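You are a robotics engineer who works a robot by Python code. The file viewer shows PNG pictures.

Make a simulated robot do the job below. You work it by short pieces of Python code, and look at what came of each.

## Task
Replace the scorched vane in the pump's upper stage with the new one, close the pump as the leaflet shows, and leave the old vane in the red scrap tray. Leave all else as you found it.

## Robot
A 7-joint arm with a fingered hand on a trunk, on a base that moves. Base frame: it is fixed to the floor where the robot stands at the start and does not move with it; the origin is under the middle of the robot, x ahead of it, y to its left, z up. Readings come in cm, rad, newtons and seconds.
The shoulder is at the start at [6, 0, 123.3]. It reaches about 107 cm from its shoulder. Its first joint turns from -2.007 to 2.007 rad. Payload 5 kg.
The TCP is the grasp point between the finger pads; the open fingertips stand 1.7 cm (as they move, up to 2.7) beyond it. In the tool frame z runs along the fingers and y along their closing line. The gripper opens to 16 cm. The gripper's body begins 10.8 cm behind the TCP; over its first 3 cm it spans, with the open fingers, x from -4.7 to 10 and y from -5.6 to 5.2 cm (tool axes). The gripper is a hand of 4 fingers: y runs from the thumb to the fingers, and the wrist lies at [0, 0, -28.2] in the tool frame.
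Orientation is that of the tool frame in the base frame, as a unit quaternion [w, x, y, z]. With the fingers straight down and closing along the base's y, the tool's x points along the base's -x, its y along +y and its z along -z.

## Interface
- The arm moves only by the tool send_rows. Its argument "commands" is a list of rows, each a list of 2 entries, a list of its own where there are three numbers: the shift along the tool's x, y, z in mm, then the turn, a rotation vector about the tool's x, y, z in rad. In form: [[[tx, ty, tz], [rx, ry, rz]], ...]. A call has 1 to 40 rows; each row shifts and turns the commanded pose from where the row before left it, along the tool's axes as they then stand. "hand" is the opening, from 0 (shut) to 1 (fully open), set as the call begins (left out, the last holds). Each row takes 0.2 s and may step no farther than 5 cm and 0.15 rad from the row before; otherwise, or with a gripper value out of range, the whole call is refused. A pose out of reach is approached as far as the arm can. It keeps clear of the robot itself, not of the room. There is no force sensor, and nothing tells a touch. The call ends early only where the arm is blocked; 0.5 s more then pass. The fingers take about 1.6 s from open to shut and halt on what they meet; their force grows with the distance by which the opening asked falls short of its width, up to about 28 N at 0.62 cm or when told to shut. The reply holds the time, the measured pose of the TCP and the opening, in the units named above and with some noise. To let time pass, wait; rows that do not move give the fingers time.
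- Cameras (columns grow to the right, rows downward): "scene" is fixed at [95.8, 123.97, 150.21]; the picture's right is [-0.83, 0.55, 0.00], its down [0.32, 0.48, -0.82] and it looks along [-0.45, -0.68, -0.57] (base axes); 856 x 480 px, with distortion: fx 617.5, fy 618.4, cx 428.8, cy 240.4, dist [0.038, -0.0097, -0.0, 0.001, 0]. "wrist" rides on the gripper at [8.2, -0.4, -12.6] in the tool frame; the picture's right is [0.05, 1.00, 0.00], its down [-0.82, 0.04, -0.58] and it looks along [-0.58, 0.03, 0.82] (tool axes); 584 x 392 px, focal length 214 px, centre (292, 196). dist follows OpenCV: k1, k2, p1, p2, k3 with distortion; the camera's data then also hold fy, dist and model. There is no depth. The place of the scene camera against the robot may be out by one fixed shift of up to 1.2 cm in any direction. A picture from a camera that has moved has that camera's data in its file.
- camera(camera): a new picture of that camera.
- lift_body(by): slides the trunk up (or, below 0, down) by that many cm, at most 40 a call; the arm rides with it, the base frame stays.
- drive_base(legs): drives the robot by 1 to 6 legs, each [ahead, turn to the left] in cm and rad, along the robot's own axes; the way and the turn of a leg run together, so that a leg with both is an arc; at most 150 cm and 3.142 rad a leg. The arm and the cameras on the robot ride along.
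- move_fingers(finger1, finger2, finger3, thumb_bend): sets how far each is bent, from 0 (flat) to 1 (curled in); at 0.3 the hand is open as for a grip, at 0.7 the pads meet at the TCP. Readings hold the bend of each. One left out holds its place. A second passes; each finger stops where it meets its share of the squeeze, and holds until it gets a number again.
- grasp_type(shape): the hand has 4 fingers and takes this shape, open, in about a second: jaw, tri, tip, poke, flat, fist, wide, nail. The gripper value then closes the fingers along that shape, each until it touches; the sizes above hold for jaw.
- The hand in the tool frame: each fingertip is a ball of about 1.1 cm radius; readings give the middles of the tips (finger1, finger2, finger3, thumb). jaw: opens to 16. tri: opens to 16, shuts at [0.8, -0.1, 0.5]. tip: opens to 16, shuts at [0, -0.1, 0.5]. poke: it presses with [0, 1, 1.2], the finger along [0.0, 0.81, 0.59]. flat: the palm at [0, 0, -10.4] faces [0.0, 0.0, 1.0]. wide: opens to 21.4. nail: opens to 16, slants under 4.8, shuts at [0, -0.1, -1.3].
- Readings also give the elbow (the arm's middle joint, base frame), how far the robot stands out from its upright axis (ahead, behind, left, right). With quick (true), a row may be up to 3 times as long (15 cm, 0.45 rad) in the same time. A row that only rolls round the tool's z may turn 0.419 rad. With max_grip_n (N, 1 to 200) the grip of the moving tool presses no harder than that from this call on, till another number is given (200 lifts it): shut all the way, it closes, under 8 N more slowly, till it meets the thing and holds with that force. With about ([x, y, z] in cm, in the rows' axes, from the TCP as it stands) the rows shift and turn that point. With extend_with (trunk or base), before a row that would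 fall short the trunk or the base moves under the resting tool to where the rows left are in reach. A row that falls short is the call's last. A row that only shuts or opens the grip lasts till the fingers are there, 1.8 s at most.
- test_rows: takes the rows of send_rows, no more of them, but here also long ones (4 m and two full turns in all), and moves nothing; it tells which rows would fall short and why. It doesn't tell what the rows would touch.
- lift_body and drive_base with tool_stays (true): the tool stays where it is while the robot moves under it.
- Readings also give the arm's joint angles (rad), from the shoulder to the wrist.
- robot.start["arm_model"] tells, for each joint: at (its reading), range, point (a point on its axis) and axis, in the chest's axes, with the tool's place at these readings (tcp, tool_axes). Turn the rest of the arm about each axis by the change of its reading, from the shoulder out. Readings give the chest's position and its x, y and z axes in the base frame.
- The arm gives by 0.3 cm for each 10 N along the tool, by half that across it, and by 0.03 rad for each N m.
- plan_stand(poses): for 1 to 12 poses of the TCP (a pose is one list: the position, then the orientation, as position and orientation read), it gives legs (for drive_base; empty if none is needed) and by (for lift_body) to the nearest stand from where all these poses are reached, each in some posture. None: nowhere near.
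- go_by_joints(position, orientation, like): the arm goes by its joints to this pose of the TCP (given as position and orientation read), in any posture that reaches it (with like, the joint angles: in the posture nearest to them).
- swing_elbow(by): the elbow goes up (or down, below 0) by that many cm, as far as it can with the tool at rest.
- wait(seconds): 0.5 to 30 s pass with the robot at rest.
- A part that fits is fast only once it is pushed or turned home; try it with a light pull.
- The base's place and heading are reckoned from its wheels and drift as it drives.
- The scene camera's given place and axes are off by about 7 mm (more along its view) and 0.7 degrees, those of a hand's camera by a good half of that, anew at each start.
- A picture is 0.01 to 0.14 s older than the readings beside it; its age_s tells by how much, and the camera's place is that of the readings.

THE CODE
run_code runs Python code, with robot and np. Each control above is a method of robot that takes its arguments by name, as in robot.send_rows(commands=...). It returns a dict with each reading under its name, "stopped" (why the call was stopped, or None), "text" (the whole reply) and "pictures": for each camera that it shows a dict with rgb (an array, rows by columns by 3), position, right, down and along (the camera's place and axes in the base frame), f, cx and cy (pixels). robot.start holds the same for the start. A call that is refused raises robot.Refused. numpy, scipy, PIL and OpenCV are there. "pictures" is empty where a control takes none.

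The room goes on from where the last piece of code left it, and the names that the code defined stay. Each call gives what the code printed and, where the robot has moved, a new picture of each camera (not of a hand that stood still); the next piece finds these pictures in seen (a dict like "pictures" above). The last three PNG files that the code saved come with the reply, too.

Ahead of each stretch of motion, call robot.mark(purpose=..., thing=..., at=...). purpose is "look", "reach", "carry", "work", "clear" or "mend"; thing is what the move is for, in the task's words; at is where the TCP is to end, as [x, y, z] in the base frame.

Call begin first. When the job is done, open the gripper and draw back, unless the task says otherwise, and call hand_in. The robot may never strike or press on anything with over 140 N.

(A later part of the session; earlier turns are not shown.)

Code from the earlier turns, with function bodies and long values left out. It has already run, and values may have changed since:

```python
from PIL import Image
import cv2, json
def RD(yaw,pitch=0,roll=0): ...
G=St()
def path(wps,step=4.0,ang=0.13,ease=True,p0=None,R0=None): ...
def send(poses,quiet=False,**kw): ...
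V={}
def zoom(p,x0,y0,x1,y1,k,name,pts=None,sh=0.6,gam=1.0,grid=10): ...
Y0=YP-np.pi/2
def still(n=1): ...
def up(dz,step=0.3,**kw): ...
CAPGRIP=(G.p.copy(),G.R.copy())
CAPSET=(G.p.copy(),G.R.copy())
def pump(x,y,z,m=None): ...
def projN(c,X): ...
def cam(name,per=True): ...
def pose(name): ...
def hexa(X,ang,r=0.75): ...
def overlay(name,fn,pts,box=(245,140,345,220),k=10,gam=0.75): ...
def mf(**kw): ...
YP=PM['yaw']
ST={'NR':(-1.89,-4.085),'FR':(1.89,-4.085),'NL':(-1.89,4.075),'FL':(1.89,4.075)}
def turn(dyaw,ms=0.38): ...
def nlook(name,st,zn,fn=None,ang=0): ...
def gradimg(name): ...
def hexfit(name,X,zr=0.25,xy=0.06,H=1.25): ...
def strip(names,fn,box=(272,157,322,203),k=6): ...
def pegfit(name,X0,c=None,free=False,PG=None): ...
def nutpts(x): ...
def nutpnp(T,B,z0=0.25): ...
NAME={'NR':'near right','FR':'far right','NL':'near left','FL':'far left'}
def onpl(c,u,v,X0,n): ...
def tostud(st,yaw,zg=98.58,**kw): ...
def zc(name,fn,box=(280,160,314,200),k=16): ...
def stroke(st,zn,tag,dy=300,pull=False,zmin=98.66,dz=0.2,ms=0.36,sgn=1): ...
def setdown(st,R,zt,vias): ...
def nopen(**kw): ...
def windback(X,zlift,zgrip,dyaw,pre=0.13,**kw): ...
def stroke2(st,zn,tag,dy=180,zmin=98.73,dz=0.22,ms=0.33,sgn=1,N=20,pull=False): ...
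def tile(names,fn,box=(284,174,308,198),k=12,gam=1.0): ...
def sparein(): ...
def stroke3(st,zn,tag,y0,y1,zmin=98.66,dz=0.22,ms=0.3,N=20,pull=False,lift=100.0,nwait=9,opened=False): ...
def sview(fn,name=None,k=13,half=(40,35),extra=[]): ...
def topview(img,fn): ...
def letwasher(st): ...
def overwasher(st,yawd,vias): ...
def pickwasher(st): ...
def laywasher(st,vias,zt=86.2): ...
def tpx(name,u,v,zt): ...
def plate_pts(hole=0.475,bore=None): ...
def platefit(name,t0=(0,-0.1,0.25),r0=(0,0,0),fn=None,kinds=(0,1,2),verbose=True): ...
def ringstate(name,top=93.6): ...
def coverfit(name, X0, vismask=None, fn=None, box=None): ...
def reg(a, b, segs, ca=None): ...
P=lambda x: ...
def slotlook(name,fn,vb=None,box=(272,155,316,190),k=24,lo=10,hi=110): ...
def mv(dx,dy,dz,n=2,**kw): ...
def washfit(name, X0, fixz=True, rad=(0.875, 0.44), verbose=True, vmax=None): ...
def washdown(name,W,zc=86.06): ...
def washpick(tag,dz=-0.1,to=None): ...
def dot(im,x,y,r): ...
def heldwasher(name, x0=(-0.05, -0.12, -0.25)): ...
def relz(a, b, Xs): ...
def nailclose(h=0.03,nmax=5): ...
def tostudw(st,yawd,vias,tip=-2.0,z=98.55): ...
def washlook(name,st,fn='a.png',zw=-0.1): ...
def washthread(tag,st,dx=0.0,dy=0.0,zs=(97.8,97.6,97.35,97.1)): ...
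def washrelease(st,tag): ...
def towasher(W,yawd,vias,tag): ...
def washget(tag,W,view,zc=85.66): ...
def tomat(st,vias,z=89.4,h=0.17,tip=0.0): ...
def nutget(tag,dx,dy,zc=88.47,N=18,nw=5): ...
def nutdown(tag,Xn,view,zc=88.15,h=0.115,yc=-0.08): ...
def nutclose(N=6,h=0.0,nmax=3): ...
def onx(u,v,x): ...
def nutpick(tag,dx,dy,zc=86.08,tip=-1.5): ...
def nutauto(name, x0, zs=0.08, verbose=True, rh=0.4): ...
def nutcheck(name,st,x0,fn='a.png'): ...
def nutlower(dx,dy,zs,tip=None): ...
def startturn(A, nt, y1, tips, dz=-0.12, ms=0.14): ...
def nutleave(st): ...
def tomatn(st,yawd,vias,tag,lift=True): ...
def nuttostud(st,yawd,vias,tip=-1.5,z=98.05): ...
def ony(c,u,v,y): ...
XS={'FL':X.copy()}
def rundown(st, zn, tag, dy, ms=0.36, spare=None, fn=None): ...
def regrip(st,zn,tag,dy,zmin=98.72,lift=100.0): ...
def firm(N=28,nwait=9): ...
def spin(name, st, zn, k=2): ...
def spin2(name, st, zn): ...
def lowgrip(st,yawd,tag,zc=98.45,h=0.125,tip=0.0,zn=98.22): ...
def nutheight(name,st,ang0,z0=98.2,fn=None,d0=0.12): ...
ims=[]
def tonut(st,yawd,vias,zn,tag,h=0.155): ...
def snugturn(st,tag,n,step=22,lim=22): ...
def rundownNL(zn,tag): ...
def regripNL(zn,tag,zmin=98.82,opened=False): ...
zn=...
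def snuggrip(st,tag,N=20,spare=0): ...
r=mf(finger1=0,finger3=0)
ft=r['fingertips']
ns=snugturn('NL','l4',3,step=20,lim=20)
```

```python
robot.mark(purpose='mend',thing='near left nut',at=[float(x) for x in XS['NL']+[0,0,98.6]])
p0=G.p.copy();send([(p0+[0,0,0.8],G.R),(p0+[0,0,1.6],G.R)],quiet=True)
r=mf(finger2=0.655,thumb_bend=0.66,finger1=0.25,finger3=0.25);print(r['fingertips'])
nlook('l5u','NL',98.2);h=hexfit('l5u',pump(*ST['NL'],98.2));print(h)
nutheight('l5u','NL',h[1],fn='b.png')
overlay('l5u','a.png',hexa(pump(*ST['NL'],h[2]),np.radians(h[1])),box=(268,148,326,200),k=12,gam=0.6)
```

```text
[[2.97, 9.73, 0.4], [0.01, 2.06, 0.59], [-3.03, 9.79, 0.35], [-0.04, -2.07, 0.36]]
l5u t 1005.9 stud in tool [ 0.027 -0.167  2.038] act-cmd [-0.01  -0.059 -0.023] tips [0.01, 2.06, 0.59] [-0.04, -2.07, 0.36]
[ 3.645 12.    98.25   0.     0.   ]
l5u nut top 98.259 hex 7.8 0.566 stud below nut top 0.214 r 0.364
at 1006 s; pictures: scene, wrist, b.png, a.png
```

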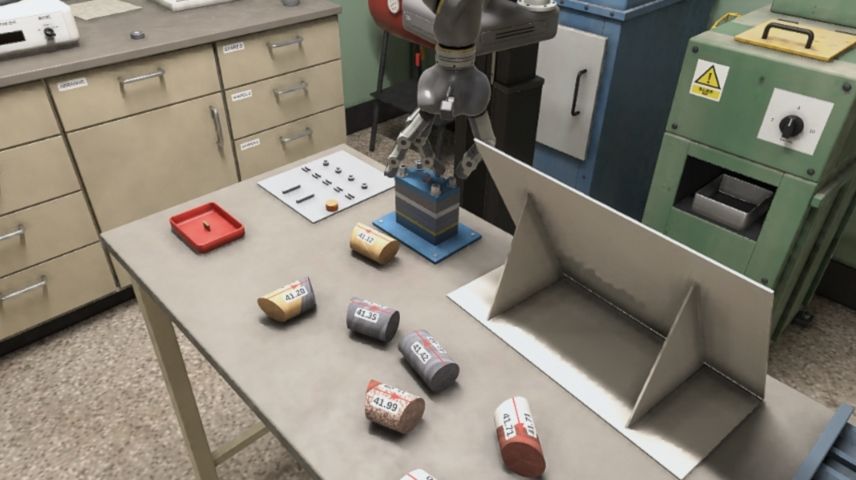

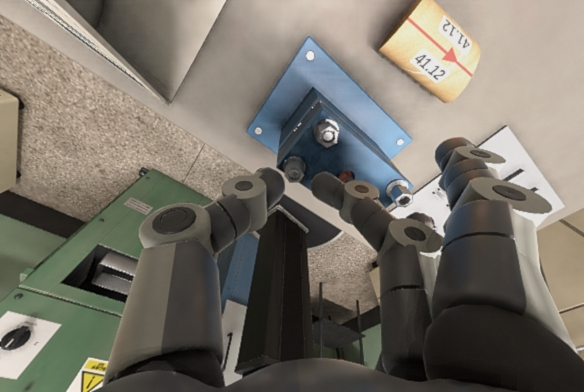

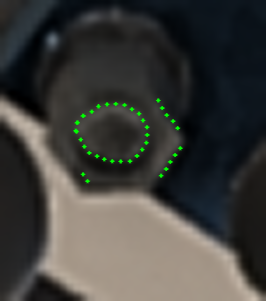

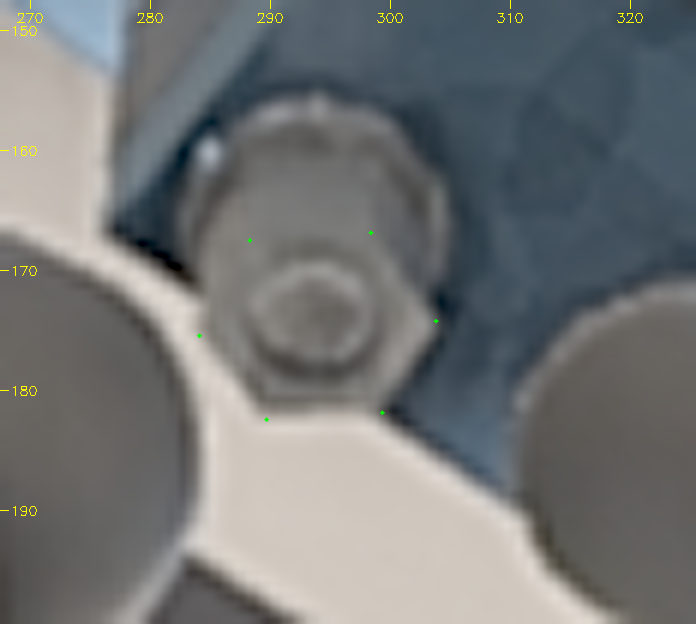

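```python
robot.mark(purpose='work',thing='near left nut',at=[float(x) for x in XS['NL']+[0,0,98.6]])
XS['NL']=XS['NL']+np.array([0.03,0.0,0])
windback(XS['NL'],101.1,99.3,np.radians(63)+YP-G.yaw,max_grip_n=20)
send([(XS['NL']+[0,0,z],G.R) for z in(98.8,98.52)],quiet=True)
nlook('l5a','NL',98.22);h=hexfit('l5a',pump(*ST['NL'],98.22));print(h,round(np.degrees(G.yaw-YP)))
overlay('l5a','a.png',hexa(pump(*ST['NL'],h[2]),np.radians(h[1])),box=(268,155,326,208),k=12,gam=0.6)
```

```text
l5a t 1009.6 stud in tool [0.021 0.056 0.417] act-cmd [-0.092  0.083  0.117] tips [0.01, 2.06, 0.59] [-0.04, -2.1, 0.41]
[ 4.177 12.    98.27   0.     0.   ] 63
at 1010 s; pictures: scene, wrist, a.png
```

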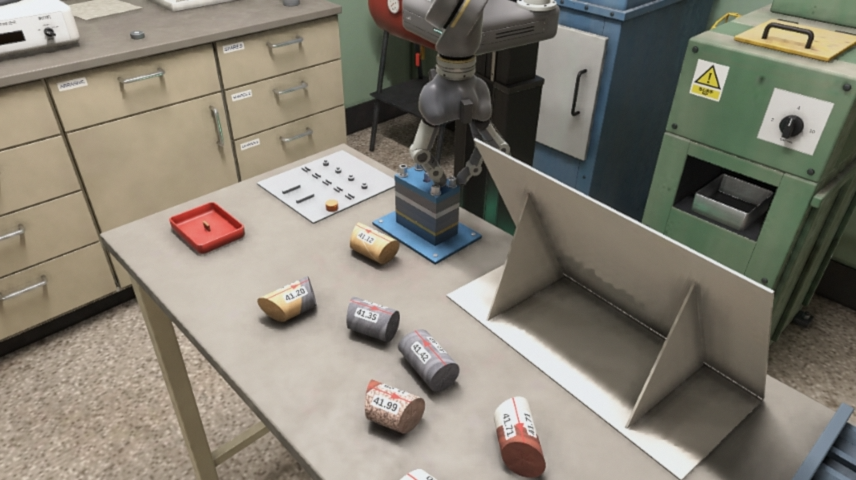

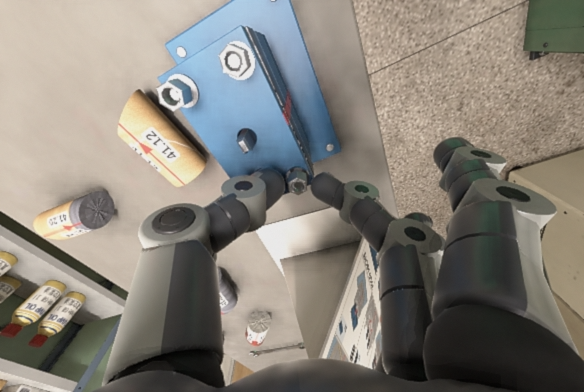

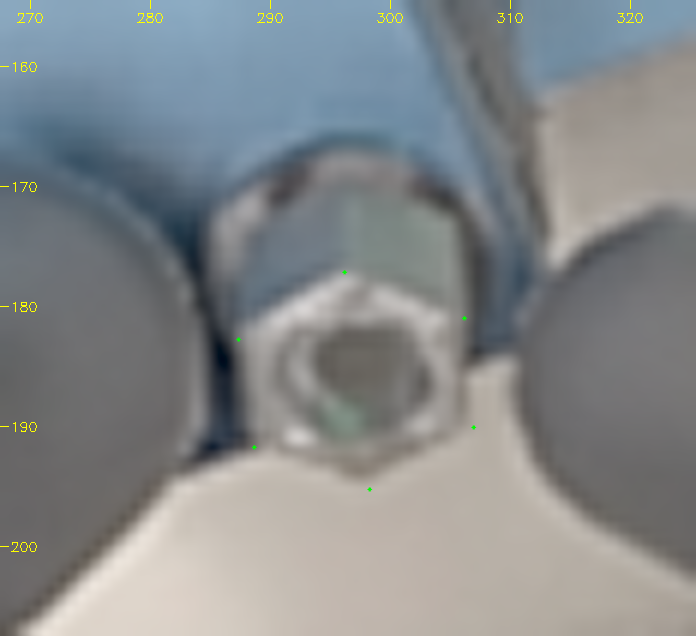

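```python
def rectn(name,st,z=98.2,half=1.6):
    c=cam(name);R=pose(name)[1];X0=pump(*ST[st],z);ex=R[:,0].copy();ex[2]=0;ex/=np.linalg.norm(ex);ey=np.cross([0,0,-1.],ex)
    s=np.arange(-half,half,0.01);X=X0+(-s[:,None,None]+0.4)*ex+s[None,:,None]*ey
    uv=projN(c,X.reshape(-1,3)).reshape(len(s),len(s),2).astype(np.float32)
    im=cv2.remap(V[name]['rgbf'],uv[...,0],uv[...,1],cv2.INTER_CUBIC);im=im*1.6-0.6*cv2.GaussianBlur(im,(0,0),8)
    im=(255*(np.clip(im,0,255)/255)**0.7).astype(np.uint8).copy()
    for y in range(0,320,40): cv2.line(im,(0,y),(319,y),(255,255,0),1) if y in(40,120,200,280) else None
    cv2.putText(im,name,(3,14),0,0.55,(255,0,0),1);return im
rows=[[('l1a','NL'),('l2a','NL'),('l3a','NL'),('l4a','NL'),('l5a','NL')],[('j1a','NR'),('j2a','NR'),('j3a','NR'),('k4a','FL'),('k5a','FL')]]
Image.fromarray(np.vstack([np.hstack([rectn(*q) for q in r]) for r in rows])).save('a.png')
```

```text
at 1010 s; pictures: a.png
```

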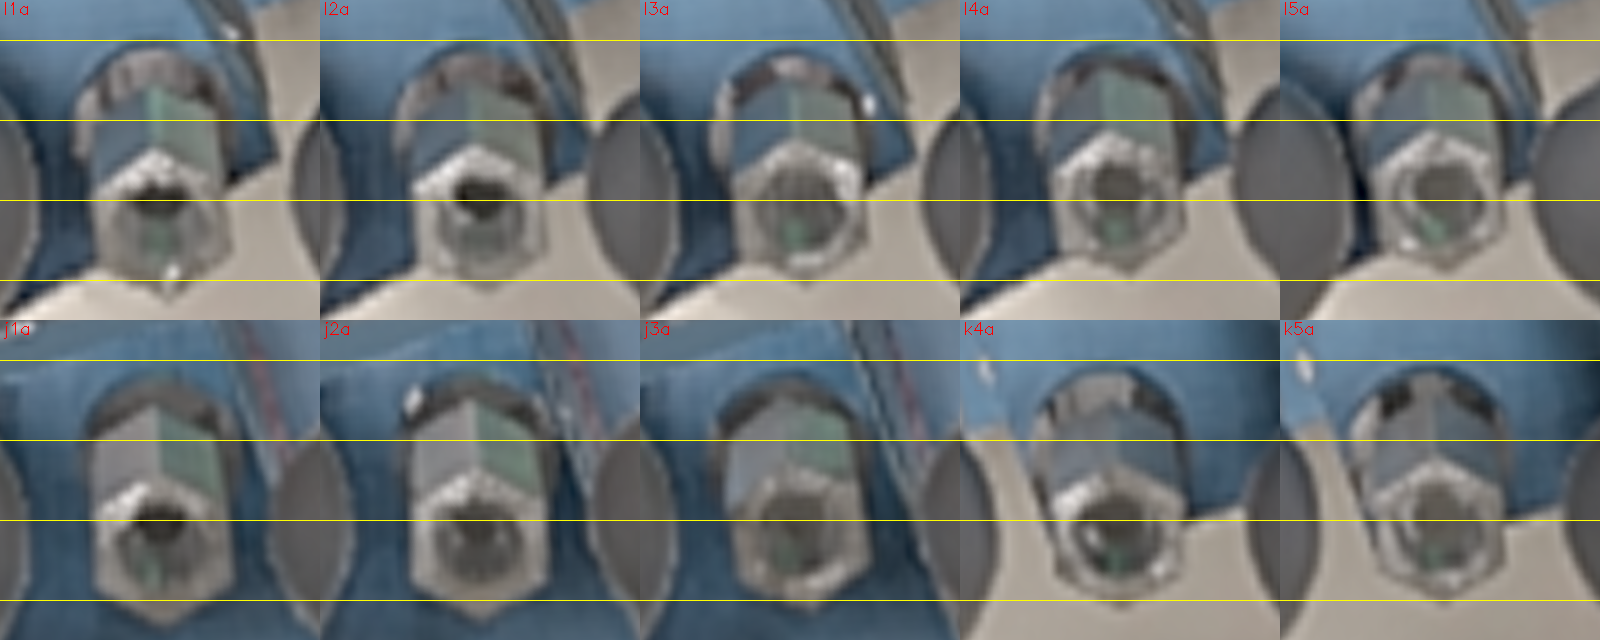

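```python
snuggrip('NL','l5g',spare=0.25)
ft=G.last['fingertips'];assert max(ft[0][1],ft[2][1])<10.3
ns=snugturn('NL','l5',3,step=17,lim=20)
strip(['l5g']+ns,'a.png',box=(277,160,317,200),k=10)
```

```text
1012.0 0.18 [[3.01, 10.08, 0.18], [0.02, 1.14, 0.58], [-3.02, 10.18, 0.12], [0.04, -1.16, 0.45]] [41.41, 49.95, 98.7]
[[3.08, 9.68, 0.33], [0.02, 1.14, 0.58], [-3.04, 9.63, 0.27], [0.04, -1.16, 0.45]]
l5g t 1013.0 stud in tool [0.03  0.025 0.401] act-cmd [-0.116  0.101  0.151] tips [0.02, 1.14, 0.58] [0.04, -1.16, 0.45]
    l5g yaw 63 lag 4 [ 2.58 -4.   -0.06  0.    0.1 ]
l50 t 1014.0 stud in tool [ 0.001 -0.002  0.388] act-cmd [-0.149  0.083  0.098] tips [0.02, 1.14, 0.58] [0.04, -1.16, 0.45]
    l50 yaw 46 lag 12 [  3.55 -12.    -0.06   0.     0.1 ]
l51 t 1015.1 stud in tool [ 0.043 -0.022  0.328] act-cmd [-0.131  0.124  0.039] tips [0.03, 1.02, 0.64] [0.02, -1.18, 0.29]
    l51 yaw 29 lag 14 [  3.05 -14.    -0.06   0.     0.1 ]
l52 t 1016.3 stud in tool [-0.123  0.042  0.446] act-cmd [-0.248 -0.006  0.156] tips [-0.04, 1.23, 0.6] [0.02, -1.18, 0.29]
    l52 yaw 12 lag 28 [  2.66 -28.     0.     0.     0.  ]
at 1016 s; pictures: scene, wrist, a.png
```

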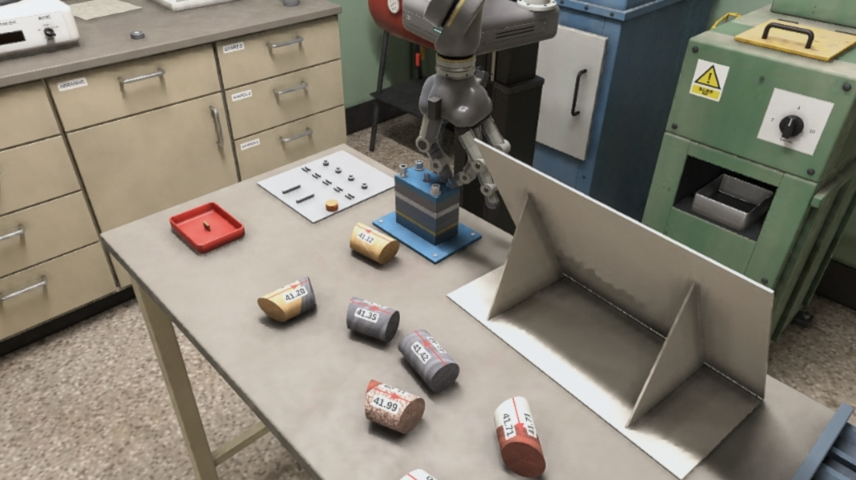

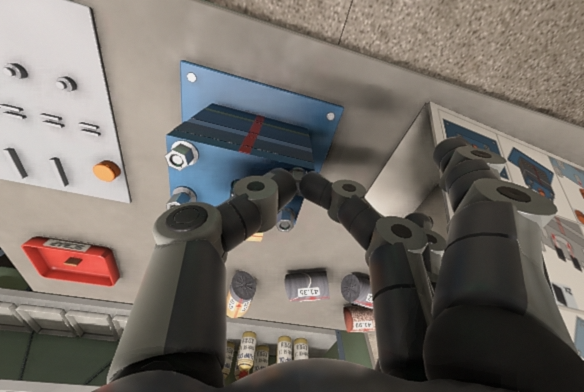

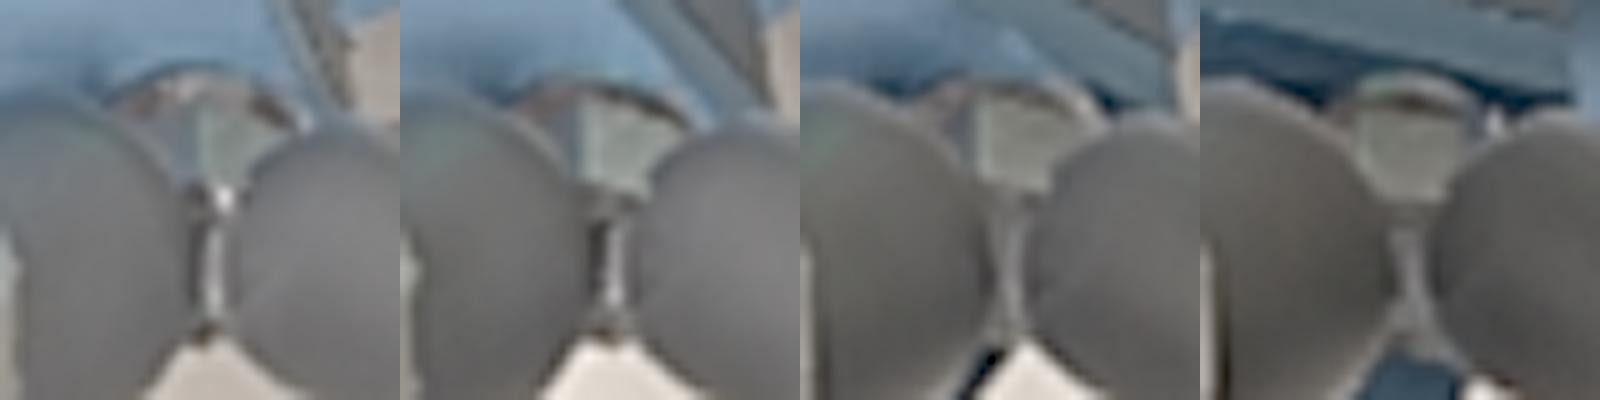

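```python
robot.mark(purpose='clear',thing='near left nut',at=[float(x) for x in XS['NL']+[0,0,100.8]])
mf(finger2=0.655,thumb_bend=0.66)
p0=G.p.copy();pl=[(p0+[0,0,0.7],G.R),(p0+[0,0,1.7],G.R)];send(pl,quiet=True)
XS['FL']=pump(*ST['FL'],0)-np.array([-0.1,0.05,0]);X=XS['FL'];R=RD(YP+np.radians(-62))
robot.mark(purpose='reach',thing='far left nut',at=[float(x) for x in X+[0,0,98.6]])
pl=path([(pump(-0.5,3.8,101.0),RD(YP+np.radians(-15))),(X+[0,0,100.7],R)],step=1.0,ang=0.145)+[(X+[0,0,z],R) for z in(99.8,99.0,98.52)]
send(pl,quiet=True);G.yaw=YP+np.radians(-62)
nlook('k7a','FL',98.21);h=hexfit('k7a',pump(*ST['FL'],98.21));print(h)
nutheight('k7a','FL',h[1],fn='b.png')
overlay('k7a','a.png',hexa(pump(*ST['FL'],h[2]),np.radians(h[1])),box=(268,155,326,208),k=12,gam=0.6)
```

```text
k7a t 1021.3 stud in tool [-0.021  0.044  0.522] act-cmd [-0.145  0.041  0.213] tips [0.06, 2.11, 0.66] [0.06, -1.99, 0.37]
[  4.482 -24.     98.11    0.06    0.   ]
k7a nut top 98.167 hex -24.6 0.604 stud below nut top 0.06 r 0.306
at 1021 s; pictures: scene, wrist, b.png, a.png
```

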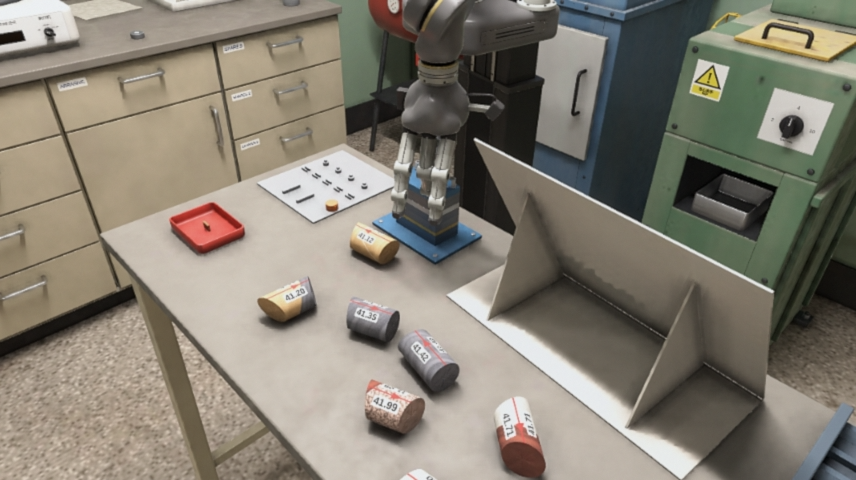

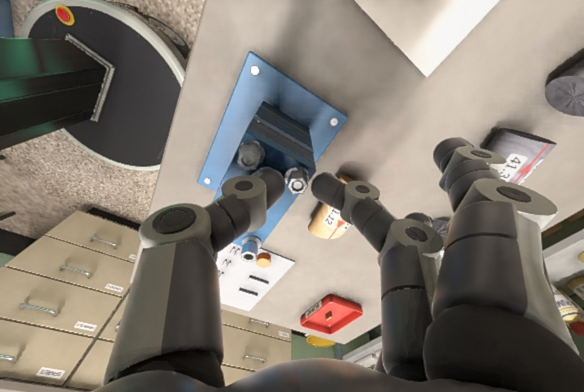

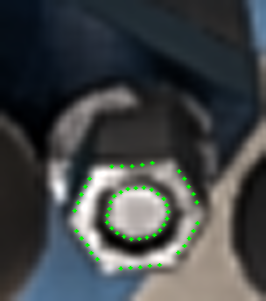

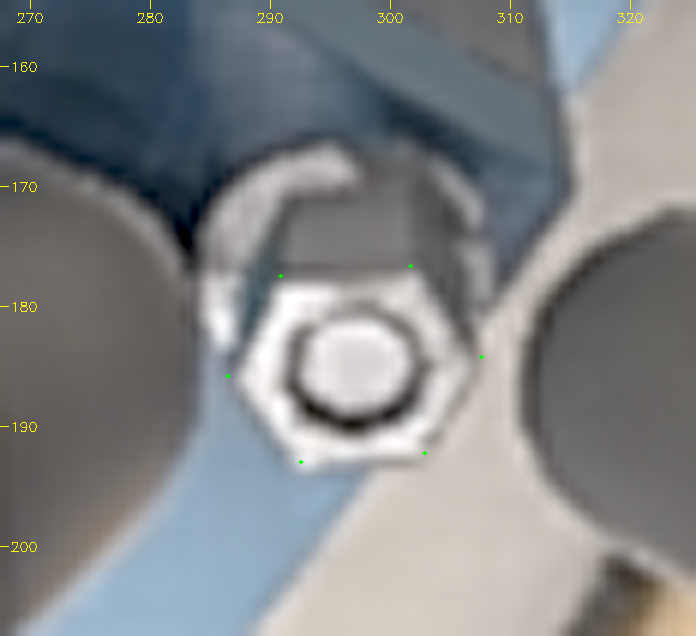

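```python
robot.mark(purpose='work',thing='far left nut',at=[float(x) for x in G.p])
mf(finger2=0.675,thumb_bend=0.678)
turn(-np.radians(19),0.14)
snuggrip('FL','k7g',spare=0.25)
ns=snugturn('FL','k7',3,step=15,lim=20)
strip(['k7g']+ns,'a.png',box=(277,160,317,200),k=10)
```

```text
1025.3 0.33 [[2.94, 9.98, 0.32], [0.02, 1.12, 0.62], [-2.97, 9.83, 0.29], [0.03, -1.22, 0.27]] [44.99, 50.59, 98.69]
[[2.94, 9.75, 0.4], [0.02, 1.12, 0.62], [-3.01, 9.83, 0.42], [0.03, -1.22, 0.27]]
k7g t 1026.2 stud in tool [-0.024  0.017  0.411] act-cmd [-0.123  0.068  0.161] tips [0.02, 1.12, 0.62] [0.03, -1.22, 0.27]
    k7g yaw -81 lag -10 [ 2.1  10.    0.    0.06 -0.1 ]
k70 t 1027.4 stud in tool [-0.032  0.002  0.479] act-cmd [-0.103  0.084  0.189] tips [0.03, 1.19, 0.6] [0.03, -1.22, 0.27]
    k70 yaw -96 lag 4 [ 2.54 -4.   -0.06 -0.06  0.1 ]
k71 t 1028.5 stud in tool [-0.013  0.023  0.518] act-cmd [-0.118  0.067  0.228] tips [0.03, 1.19, 0.6] [0.03, -1.22, 0.27]
    k71 yaw -111 lag -20 [ 2.2  20.   -0.06  0.06  0.  ]
k72 t 1029.6 stud in tool [-0.023  0.039  0.501] act-cmd [-0.124  0.084  0.212] tips [0.03, 1.19, 0.6] [0.03, -1.22, 0.27]
    k72 yaw -126 lag -28 [ 2.82 28.    0.    0.   -0.1 ]
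at 1030 s; pictures: scene, wrist, a.png
```

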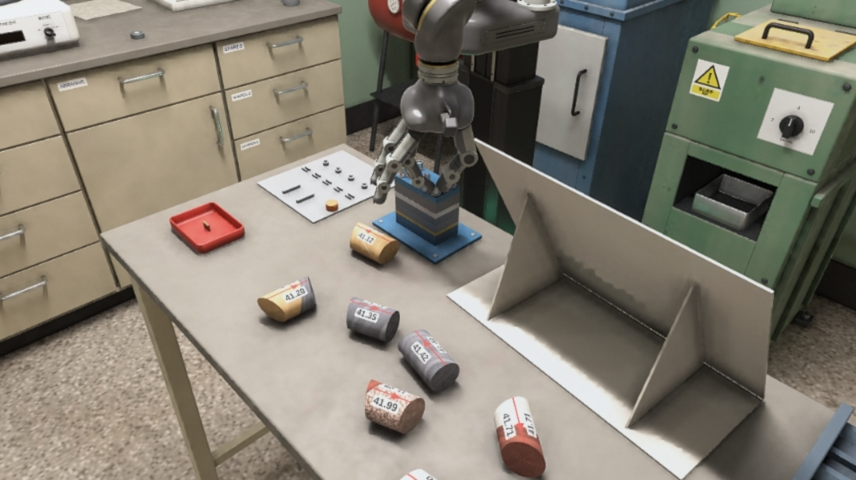

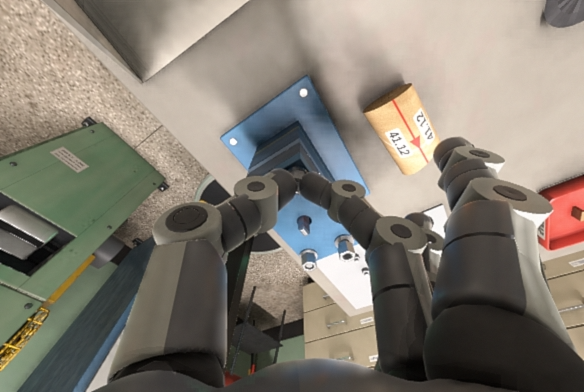

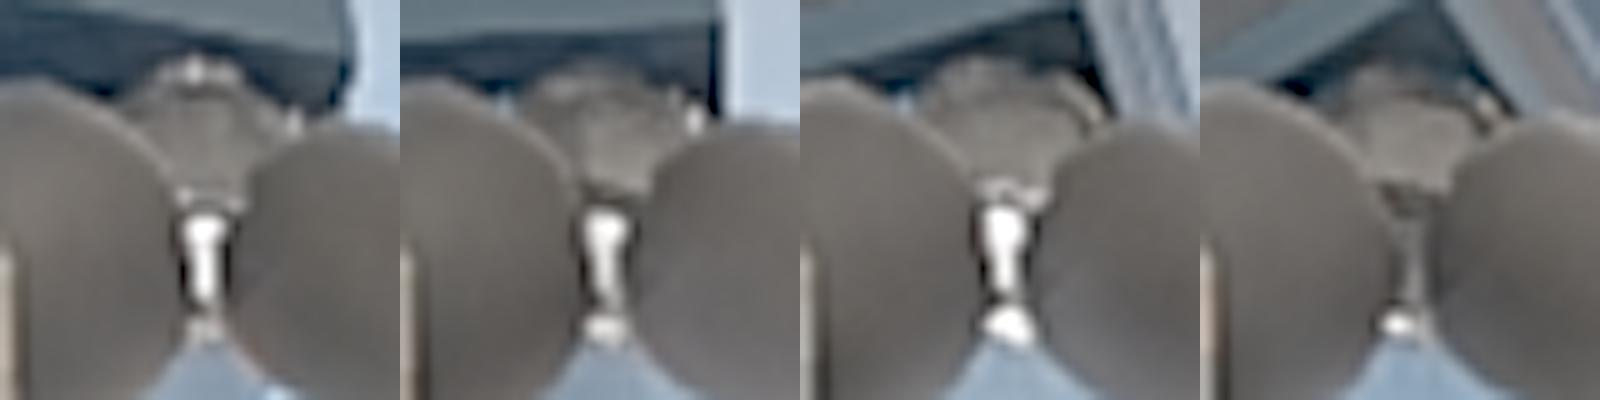

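```python
robot.mark(purpose='clear',thing='far left nut',at=[float(x) for x in G.p+[0,0,2]])
mf(finger2=0.65,thumb_bend=0.655)
p0=G.p.copy();send([(p0+[0,0,0.8],G.R),(p0+[0,0,2.0],G.R)],quiet=True)
nlook('k8u','FL',98.2);h=hexfit('k8u',pump(*ST['FL'],98.2));print(h);nutheight('k8u','FL',h[1],fn='b.png')
zn=98.74
tonut('FR',59,[(1.9,2.4,101.4,0.12),(1.9,-2.0,101.6,0.48),(1.9,-3.9,101.4,0.85)],zn,'i0a')
```

```text
k8u t 1031.6 stud in tool [ 0.025 -0.127  2.396] act-cmd [ 0.01  -0.043  0.096] tips [0.01, 2.01, 0.72] [-0.02, -2.34, 0.42]
[ 4.366 12.    98.05   0.    -0.06 ]
k8u nut top 98.176 hex 14.1 0.603 stud below nut top 0.026 r 0.297
t 1037.0 pos [46.45, 42.6, 98.89] cmd [46.516 42.518 98.94 ] w 2.3 stopped None q [-0.642, 0.689, 0.23, 1.641, -0.456, 0.977, -2.082]
 rot err [-0.002  0.003  0.002] tips [[3.1, 12.49, -1.5], [0.07, 2.29, 0.67], [-3.01, 12.55, -1.57], [-0.02, -2.5, 0.43]] chest [0.09, -0.06, 123.3]
i0a t 1037.0 stud in tool [ 0.032 -0.07   0.178] act-cmd [-0.114  0.096 -0.022] tips [0.07, 2.29, 0.67] [-0.02, -2.5, 0.43]
[ 4.498  0.    98.79   0.     0.   ]
at 1037 s; pictures: scene, wrist, b.png, a.png
```

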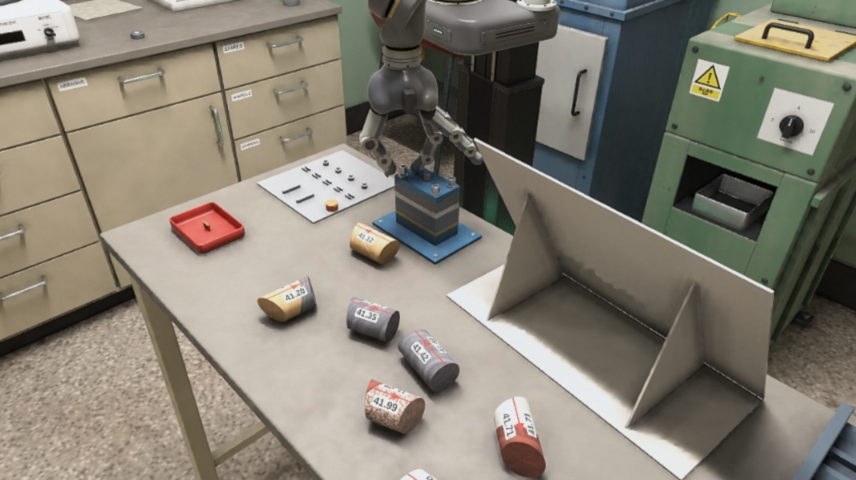

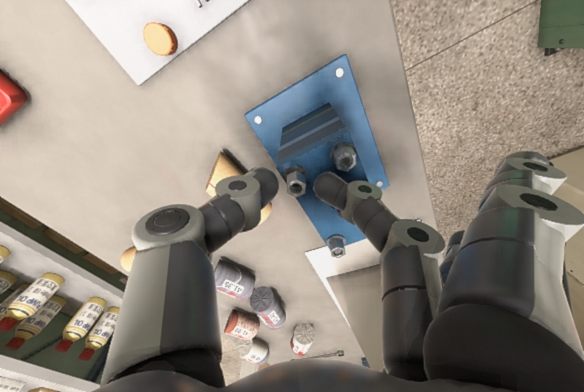

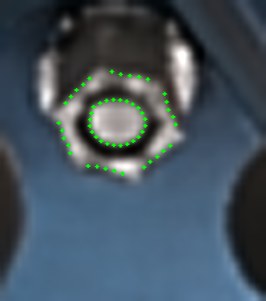

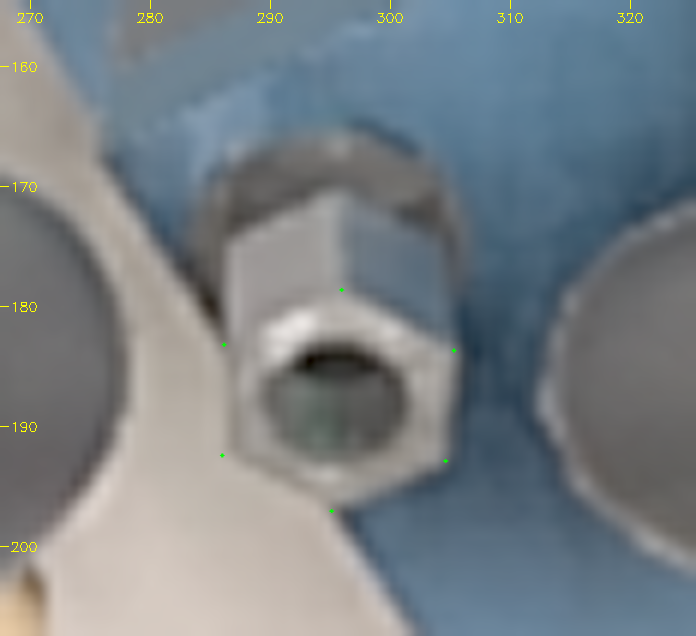

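```python
XS['FR']=XS['FR']+np.array([0.05,-0.04,0])
zn=98.76
for i in(0,1,2,3):
    zn=rundown('FR',zn,'i%db'%i,300,spare=0 if i==0 else None)
    h=regrip('FR',zn,'i%da'%(i+1),300,zmin=98.8,lift=100.1)
Image.fromarray(np.vstack([np.hstack([rectn('i%d%s'%(i,s),'FR') for i in range(5 if s=='a' else 4)]+([] if s=='a' else [rectn('l4a','NL')])) for s in 'ab'])).save('a.png')
```

```text
i0b t 1041.9 stud in tool [0.139 0.008 0.367] act-cmd [-0.141  0.152  0.083] tips [-0.11, 1.29, 0.71] [0.09, -1.39, 0.36]
i1a t 1046.7 stud in tool [-0.029  0.     0.161] act-cmd [-0.119  0.053 -0.038] tips [0.0, 2.28, 0.58] [-0.05, -2.47, 0.39]
  hex [ 4.235  9.    98.706  0.     0.   ] zn 98.66 yaw 59
i1b t 1051.6 stud in tool [ 0.024 -0.039  0.402] act-cmd [-0.153  0.073  0.098] tips [-0.06, 1.16, 0.59] [-0.03, -1.52, 0.73]
i2a t 1056.2 stud in tool [-0.041 -0.036  0.268] act-cmd [-0.157  0.055  0.02 ] tips [-0.04, 2.17, 0.55] [0.02, -2.5, 0.39]
  hex [ 4.251  3.    98.602  0.     0.   ] zn 98.55 yaw 59
i2b t 1061.0 stud in tool [0.039 0.211 0.456] act-cmd [0.031 0.242 0.104] tips [0.01, 1.42, 0.72] [0.02, -1.3, 0.17]
i3a t 1065.9 stud in tool [-0.007 -0.042  0.347] act-cmd [-0.152  0.089 -0.005] tips [-0.03, 2.22, 0.62] [-0.02, -2.46, 0.42]
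  hex [ 4.505  3.    98.497  0.     0.   ] zn 98.45 yaw 59
i3b t 1070.9 stud in tool [ 0.014 -0.11   0.484] act-cmd [-0.202  0.02   0.028] tips [0.01, 1.1, 0.78] [0.0, -1.5, 0.45]
i4a t 1075.3 stud in tool [ 0.023 -0.059  0.437] act-cmd [-0.158  0.123 -0.02 ] tips [-0.03, 2.15, 0.58] [0.03, -2.48, 0.41]
  hex [ 4.154  3.    98.393  0.     0.   ] zn 98.34 yaw 59
at 1075 s; pictures: scene, wrist, a.png
```

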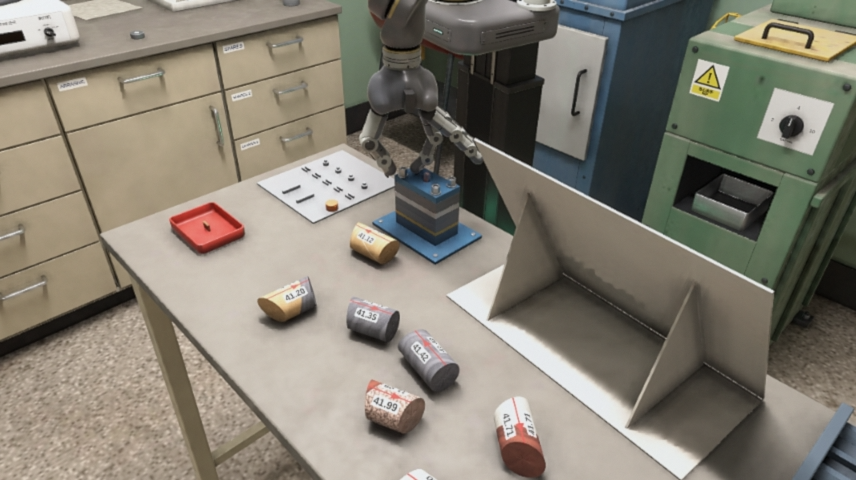

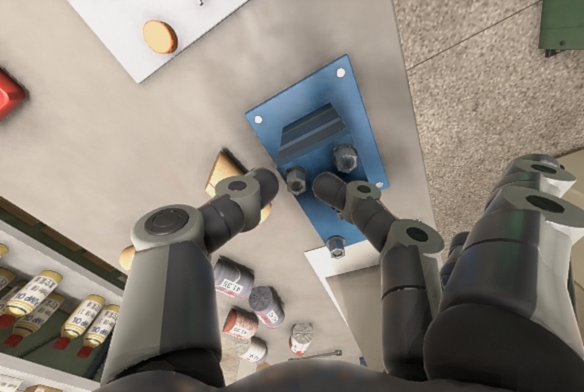

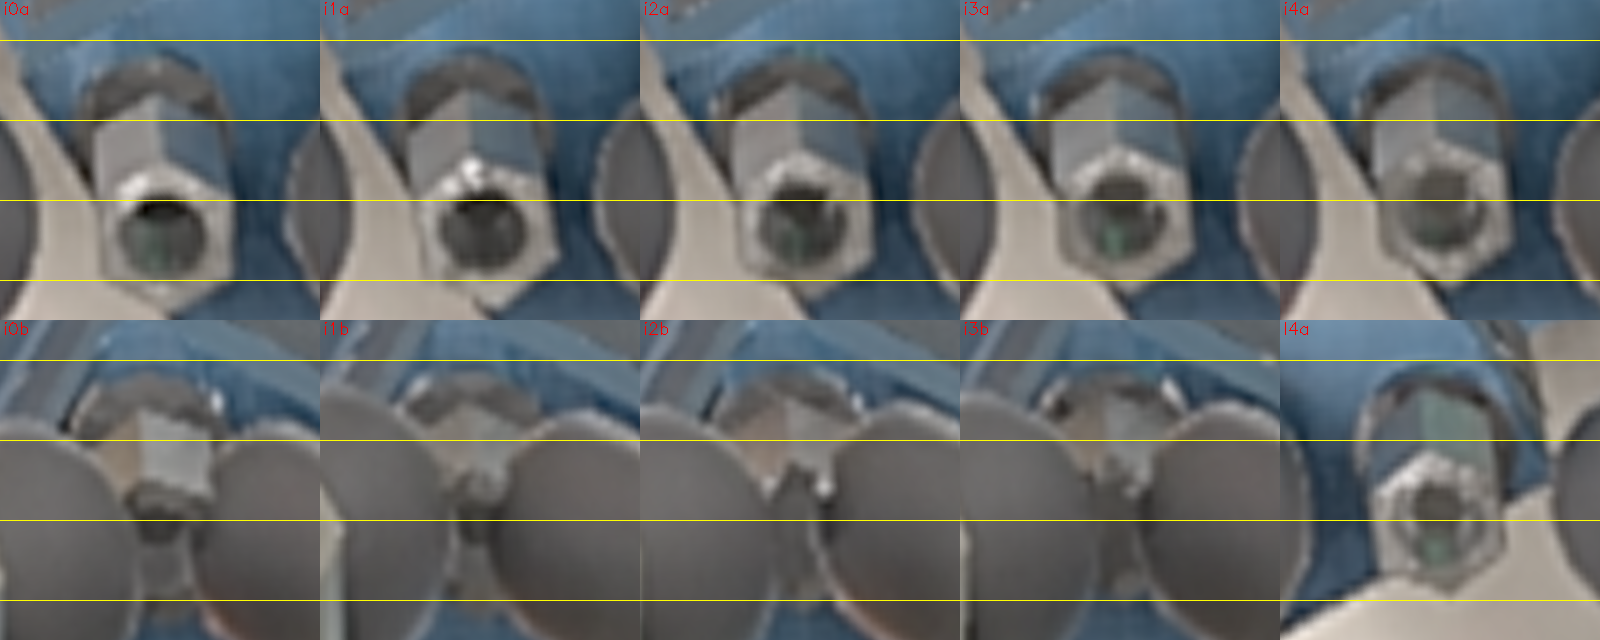

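```python
zn=rundown('FR',zn,'i4b',184,ms=0.3);spin2('i4b','FR',98.22)
up(-0.26,0.26,quiet=True)
snuggrip('FR','i4g',spare=0)
ns=snugturn('FR','i5',4,step=18,lim=20)
strip(['i4b','i4g']+ns,'a.png',box=(277,160,317,200),k=10)
```

```text
i4b t 1079.4 stud in tool [-0.011 -0.029  0.708] act-cmd [-0.079  0.08   0.188] tips [0.0, 1.27, 0.81] [0.01, -1.49, 0.49]
    i4b yaw -125 lag 8 [ 2.63 -8.    0.   -0.06 -0.1 ]
1081.8 0.36 [[2.99, 9.73, 0.4], [0.0, 1.12, 0.59], [-3.04, 10.0, 0.28], [0.05, -1.27, 0.34]] [46.44, 42.6, 98.65]
[[3.03, 12.26, -1.28], [0.0, 1.12, 0.59], [-2.95, 12.34, -1.4], [0.05, -1.27, 0.34]]
i4g t 1082.8 stud in tool [-0.013 -0.013  0.465] act-cmd [-0.094  0.088  0.195] tips [0.0, 1.12, 0.59] [0.05, -1.27, 0.34]
    i4g yaw -125 lag 0 [ 2.51  0.   -0.06 -0.06  0.1 ]
i50 t 1083.9 stud in tool [-0.024 -0.001  0.46 ] act-cmd [-0.095  0.097  0.15 ] tips [0.0, 1.12, 0.59] [0.05, -1.27, 0.34]
    i50 yaw -143 lag 4 [ 3.07 -4.   -0.06 -0.06  0.  ]
i51 t 1085.0 stud in tool [0.046 0.021 0.405] act-cmd [-0.162  0.078  0.095] tips [0.0, 1.12, 0.59] [0.05, -1.27, 0.34]
    i51 yaw -161 lag 6 [ 3.24 -6.   -0.06 -0.06 -0.1 ]
i52 t 1086.1 stud in tool [ 0.044 -0.023  0.459] act-cmd [-0.151  0.051  0.149] tips [0.0, 1.12, 0.59] [0.05, -1.27, 0.34]
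    i52 yaw -179 lag 6 [ 2.58 -6.   -0.06 -0.06 -0.1 ]
i53 t 1087.3 stud in tool [ 0.083 -0.035  0.431] act-cmd [-0.199  0.054  0.121] tips [0.0, 1.12, 0.59] [0.05, -1.27, 0.34]
    i53 yaw -197 lag 10 [  2.68 -10.    -0.12   0.    -0.1 ]
at 1087 s; pictures: scene, wrist, a.png
```

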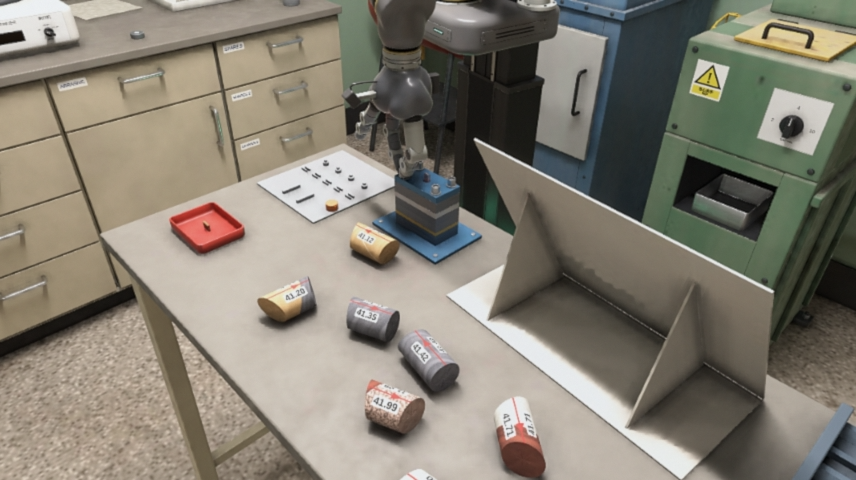

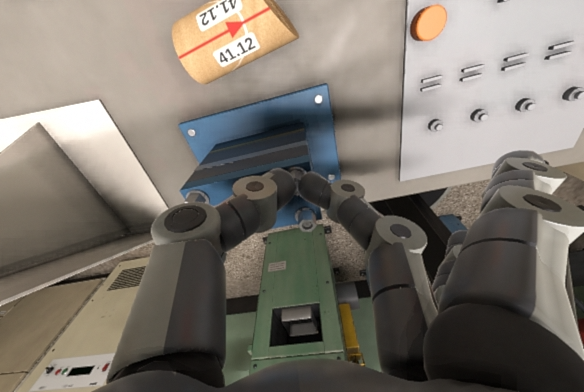

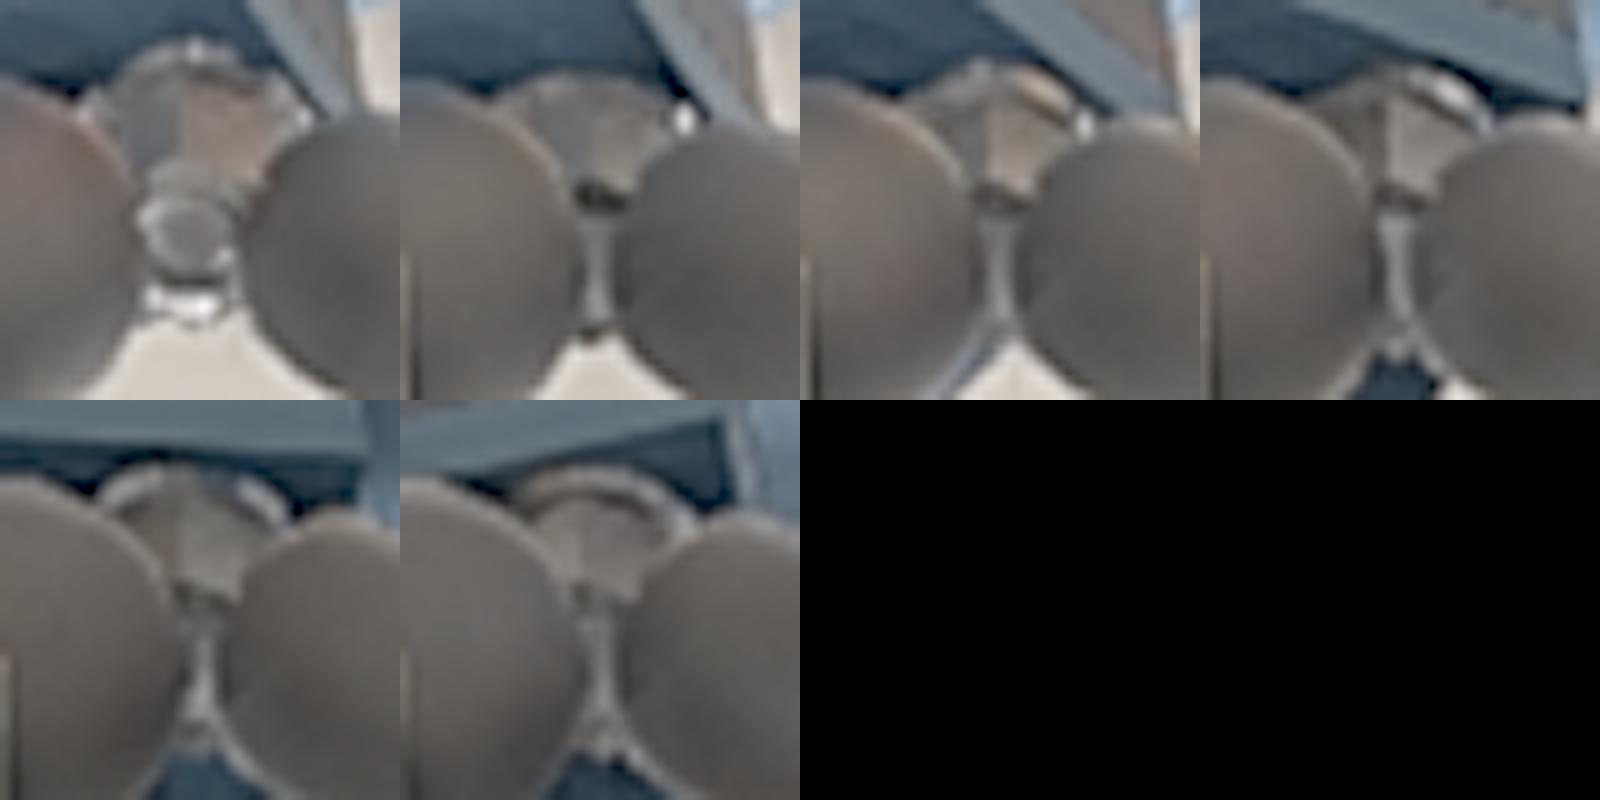

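```python
ns=snugturn('FR','i6',3,step=14,lim=19)
strip(['i53']+ns,'a.png',box=(277,160,317,200),k=10)
```

```text
i60 t 1088.3 stud in tool [ 0.036 -0.054  0.529] act-cmd [-0.164  0.042  0.219] tips [0.0, 1.12, 0.59] [0.05, -1.27, 0.34]
    i60 yaw -211 lag 8 [ 2.57 -8.   -0.06  0.   -0.1 ]
i61 t 1089.3 stud in tool [-0.196 -0.     0.606] act-cmd [ 0.049 -0.029  0.296] tips [0.01, 1.22, 0.55] [0.04, -1.21, 0.33]
    i61 yaw -225 lag 24 [  1.92 -24.    -0.06  -0.06   0.1 ]
at 1089 s; pictures: scene, wrist, a.png
```

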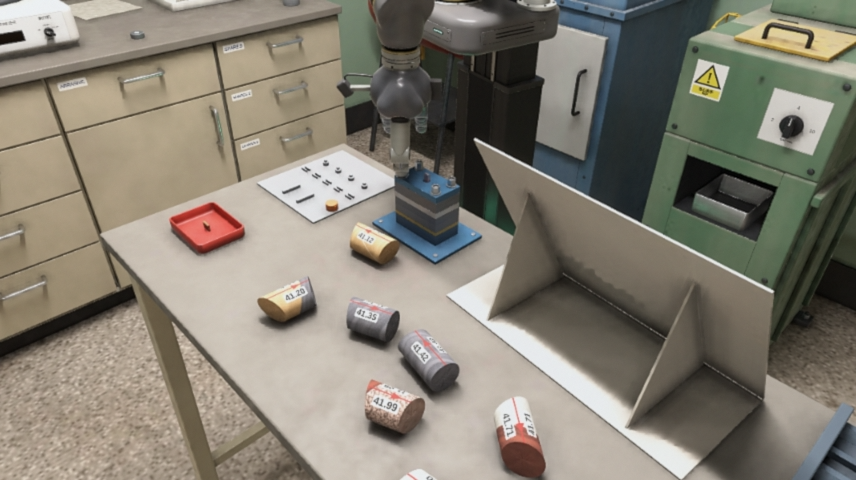

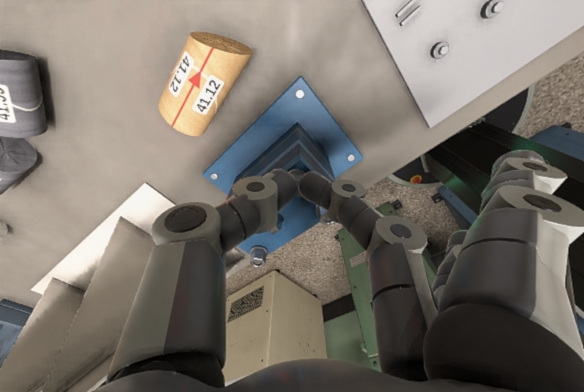

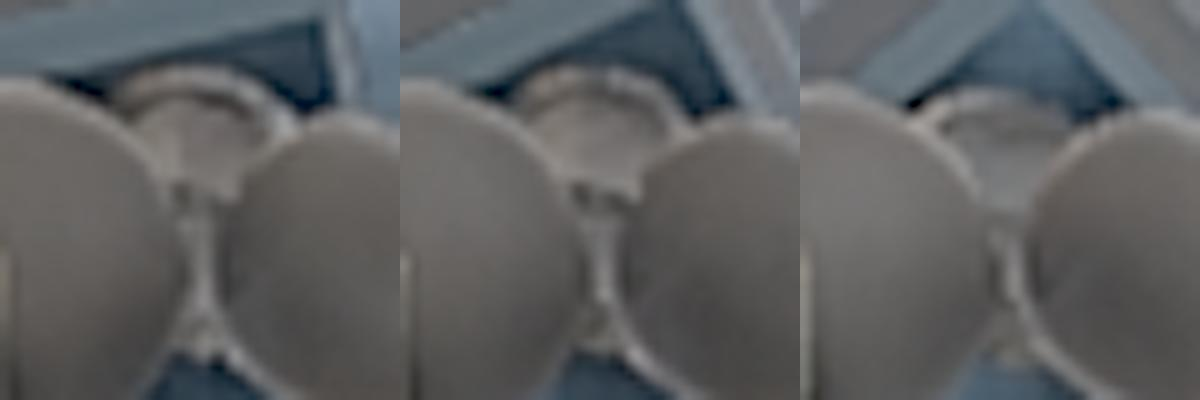

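```python
for n in ['W0','cap1','cap2','cap3','cap4','capm','capd','capd2']:
    r=V[n].get('r');
    if r: print(n,r['t'],V[n]['cp'],r['position'],r['gripper_width'],r['fingertips'][1],r['fingertips'][3],r['fingertips'][0])
ims=[]
for n in ['cap1','cap2','cap3','cap4','capm','capd','capd2','i53']:
    zoom(V[n],256,140,336,215,5,'tmp.jpg',gam=0.8,grid=10);im=np.array(Image.open('tmp.jpg'));cv2.putText(im,n,(40,44),0,0.55,(255,255,0),1);ims.append(im)
Image.fromarray(np.vstack([np.hstack(ims[:4]),np.hstack(ims[4:])])).save('a.png')
print(CAPSET,CAPGRIP,Y0-YP)
```

```text
Traceback (most recent call last):
  File "code283", line 3, in <module>
    if r: print(n,r['t'],V[n]['cp'],r['position'],r['gripper_width'],r['fingertips'][1],r['fingertips'][3],r['fingertips'][0])
                         ~~~~^^^^^^
KeyError: 'cp'
at 1089 s; pictures: none, as the robot has not moved
```

```python
for n in ['W0','cap1','cap2','cap3','cap4','capm','capd','capd2']:
    r=V[n].get('r');
    if r: print(n,r['t'],V[n].get('cp'),r['position'],r['gripper_width'],r['fingertips'][1],r['fingertips'][3],r['fingertips'][0])
    else: print(n,list(V[n].keys()))
ims=[]
for n in ['W0','cap1','cap2','cap3','cap4','capm','capd','capd2']:
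    zoom(V[n],256,140,336,215,5,'tmp.jpg',gam=0.8,grid=10);im=np.array(Image.open('tmp.jpg'));cv2.putText(im,n,(40,44),0,0.55,(255,255,0),1);ims.append(im)
Image.fromarray(np.vstack([np.hstack(ims[:4]),np.hstack(ims[4:])])).save('a.png')
print(CAPSET,CAPGRIP,Y0-YP)
```

```text
W0 0.0 None [53.23, -0.26, 112.76] 16.0 [0.02, 9.0, 0.77] [0.04, -9.18, 0.37] [2.98, 9.02, 0.73]
cap1 11.7 [ 43.7  46.1 103. ] [43.63, 46.28, 103.09] 4.67 [0.04, 3.36, 0.64] [-0.02, -3.71, 0.5] [2.99, 12.31, -1.22]
cap2 12.8 [44.038 46.078 98.68 ] [44.08, 46.1, 98.6] 3.64 [0.02, 2.84, 0.57] [-0.06, -2.98, 0.37] [2.97, 12.01, -1.0]
cap3 14.3 [44.038 46.078 98.68 ] [44.12, 46.11, 98.62] 2.09 [0.02, 1.78, 0.6] [0.02, -2.34, 0.37] [3.0, 11.18, -0.38]
cap4 15.4 [44.038 46.078 99.38 ] [43.98, 46.16, 99.5] 2.09 [0.02, 1.78, 0.6] [0.02, -2.34, 0.37] [2.96, 9.49, 0.39]
capm 18.1 [55.573 30.198 90.06 ] [55.7, 30.28, 90.13] 2.09 [0.02, 1.78, 0.6] [0.02, -2.34, 0.37] [2.96, 9.49, 0.39]
capd 19.1 [55.573 30.198 88.34 ] [55.53, 30.31, 88.4] 2.09 [0.02, 1.78, 0.6] [0.02, -2.34, 0.37] [2.96, 9.49, 0.39]
capd2 20.6 [55.573 30.198 88.34 ] [55.53, 30.31, 88.44] 3.41 [0.04, 2.7, 0.67] [-0.04, -2.94, 0.36] [3.05, 12.15, -1.27]
(array([55.573, 30.198, 88.34 ]), array([[-0.181,  0.983, -0.   ],
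       [ 0.983,  0.181, -0.   ],
       [-0.   , -0.   , -1.   ]])) (array([44.038, 46.078, 98.68 ]), array([[-0.181,  0.983, -0.   ],
       [ 0.983,  0.181, -0.   ],
       [-0.   , -0.   , -1.   ]])) -1.5649254330314653
at 1089 s; pictures: a.png
```

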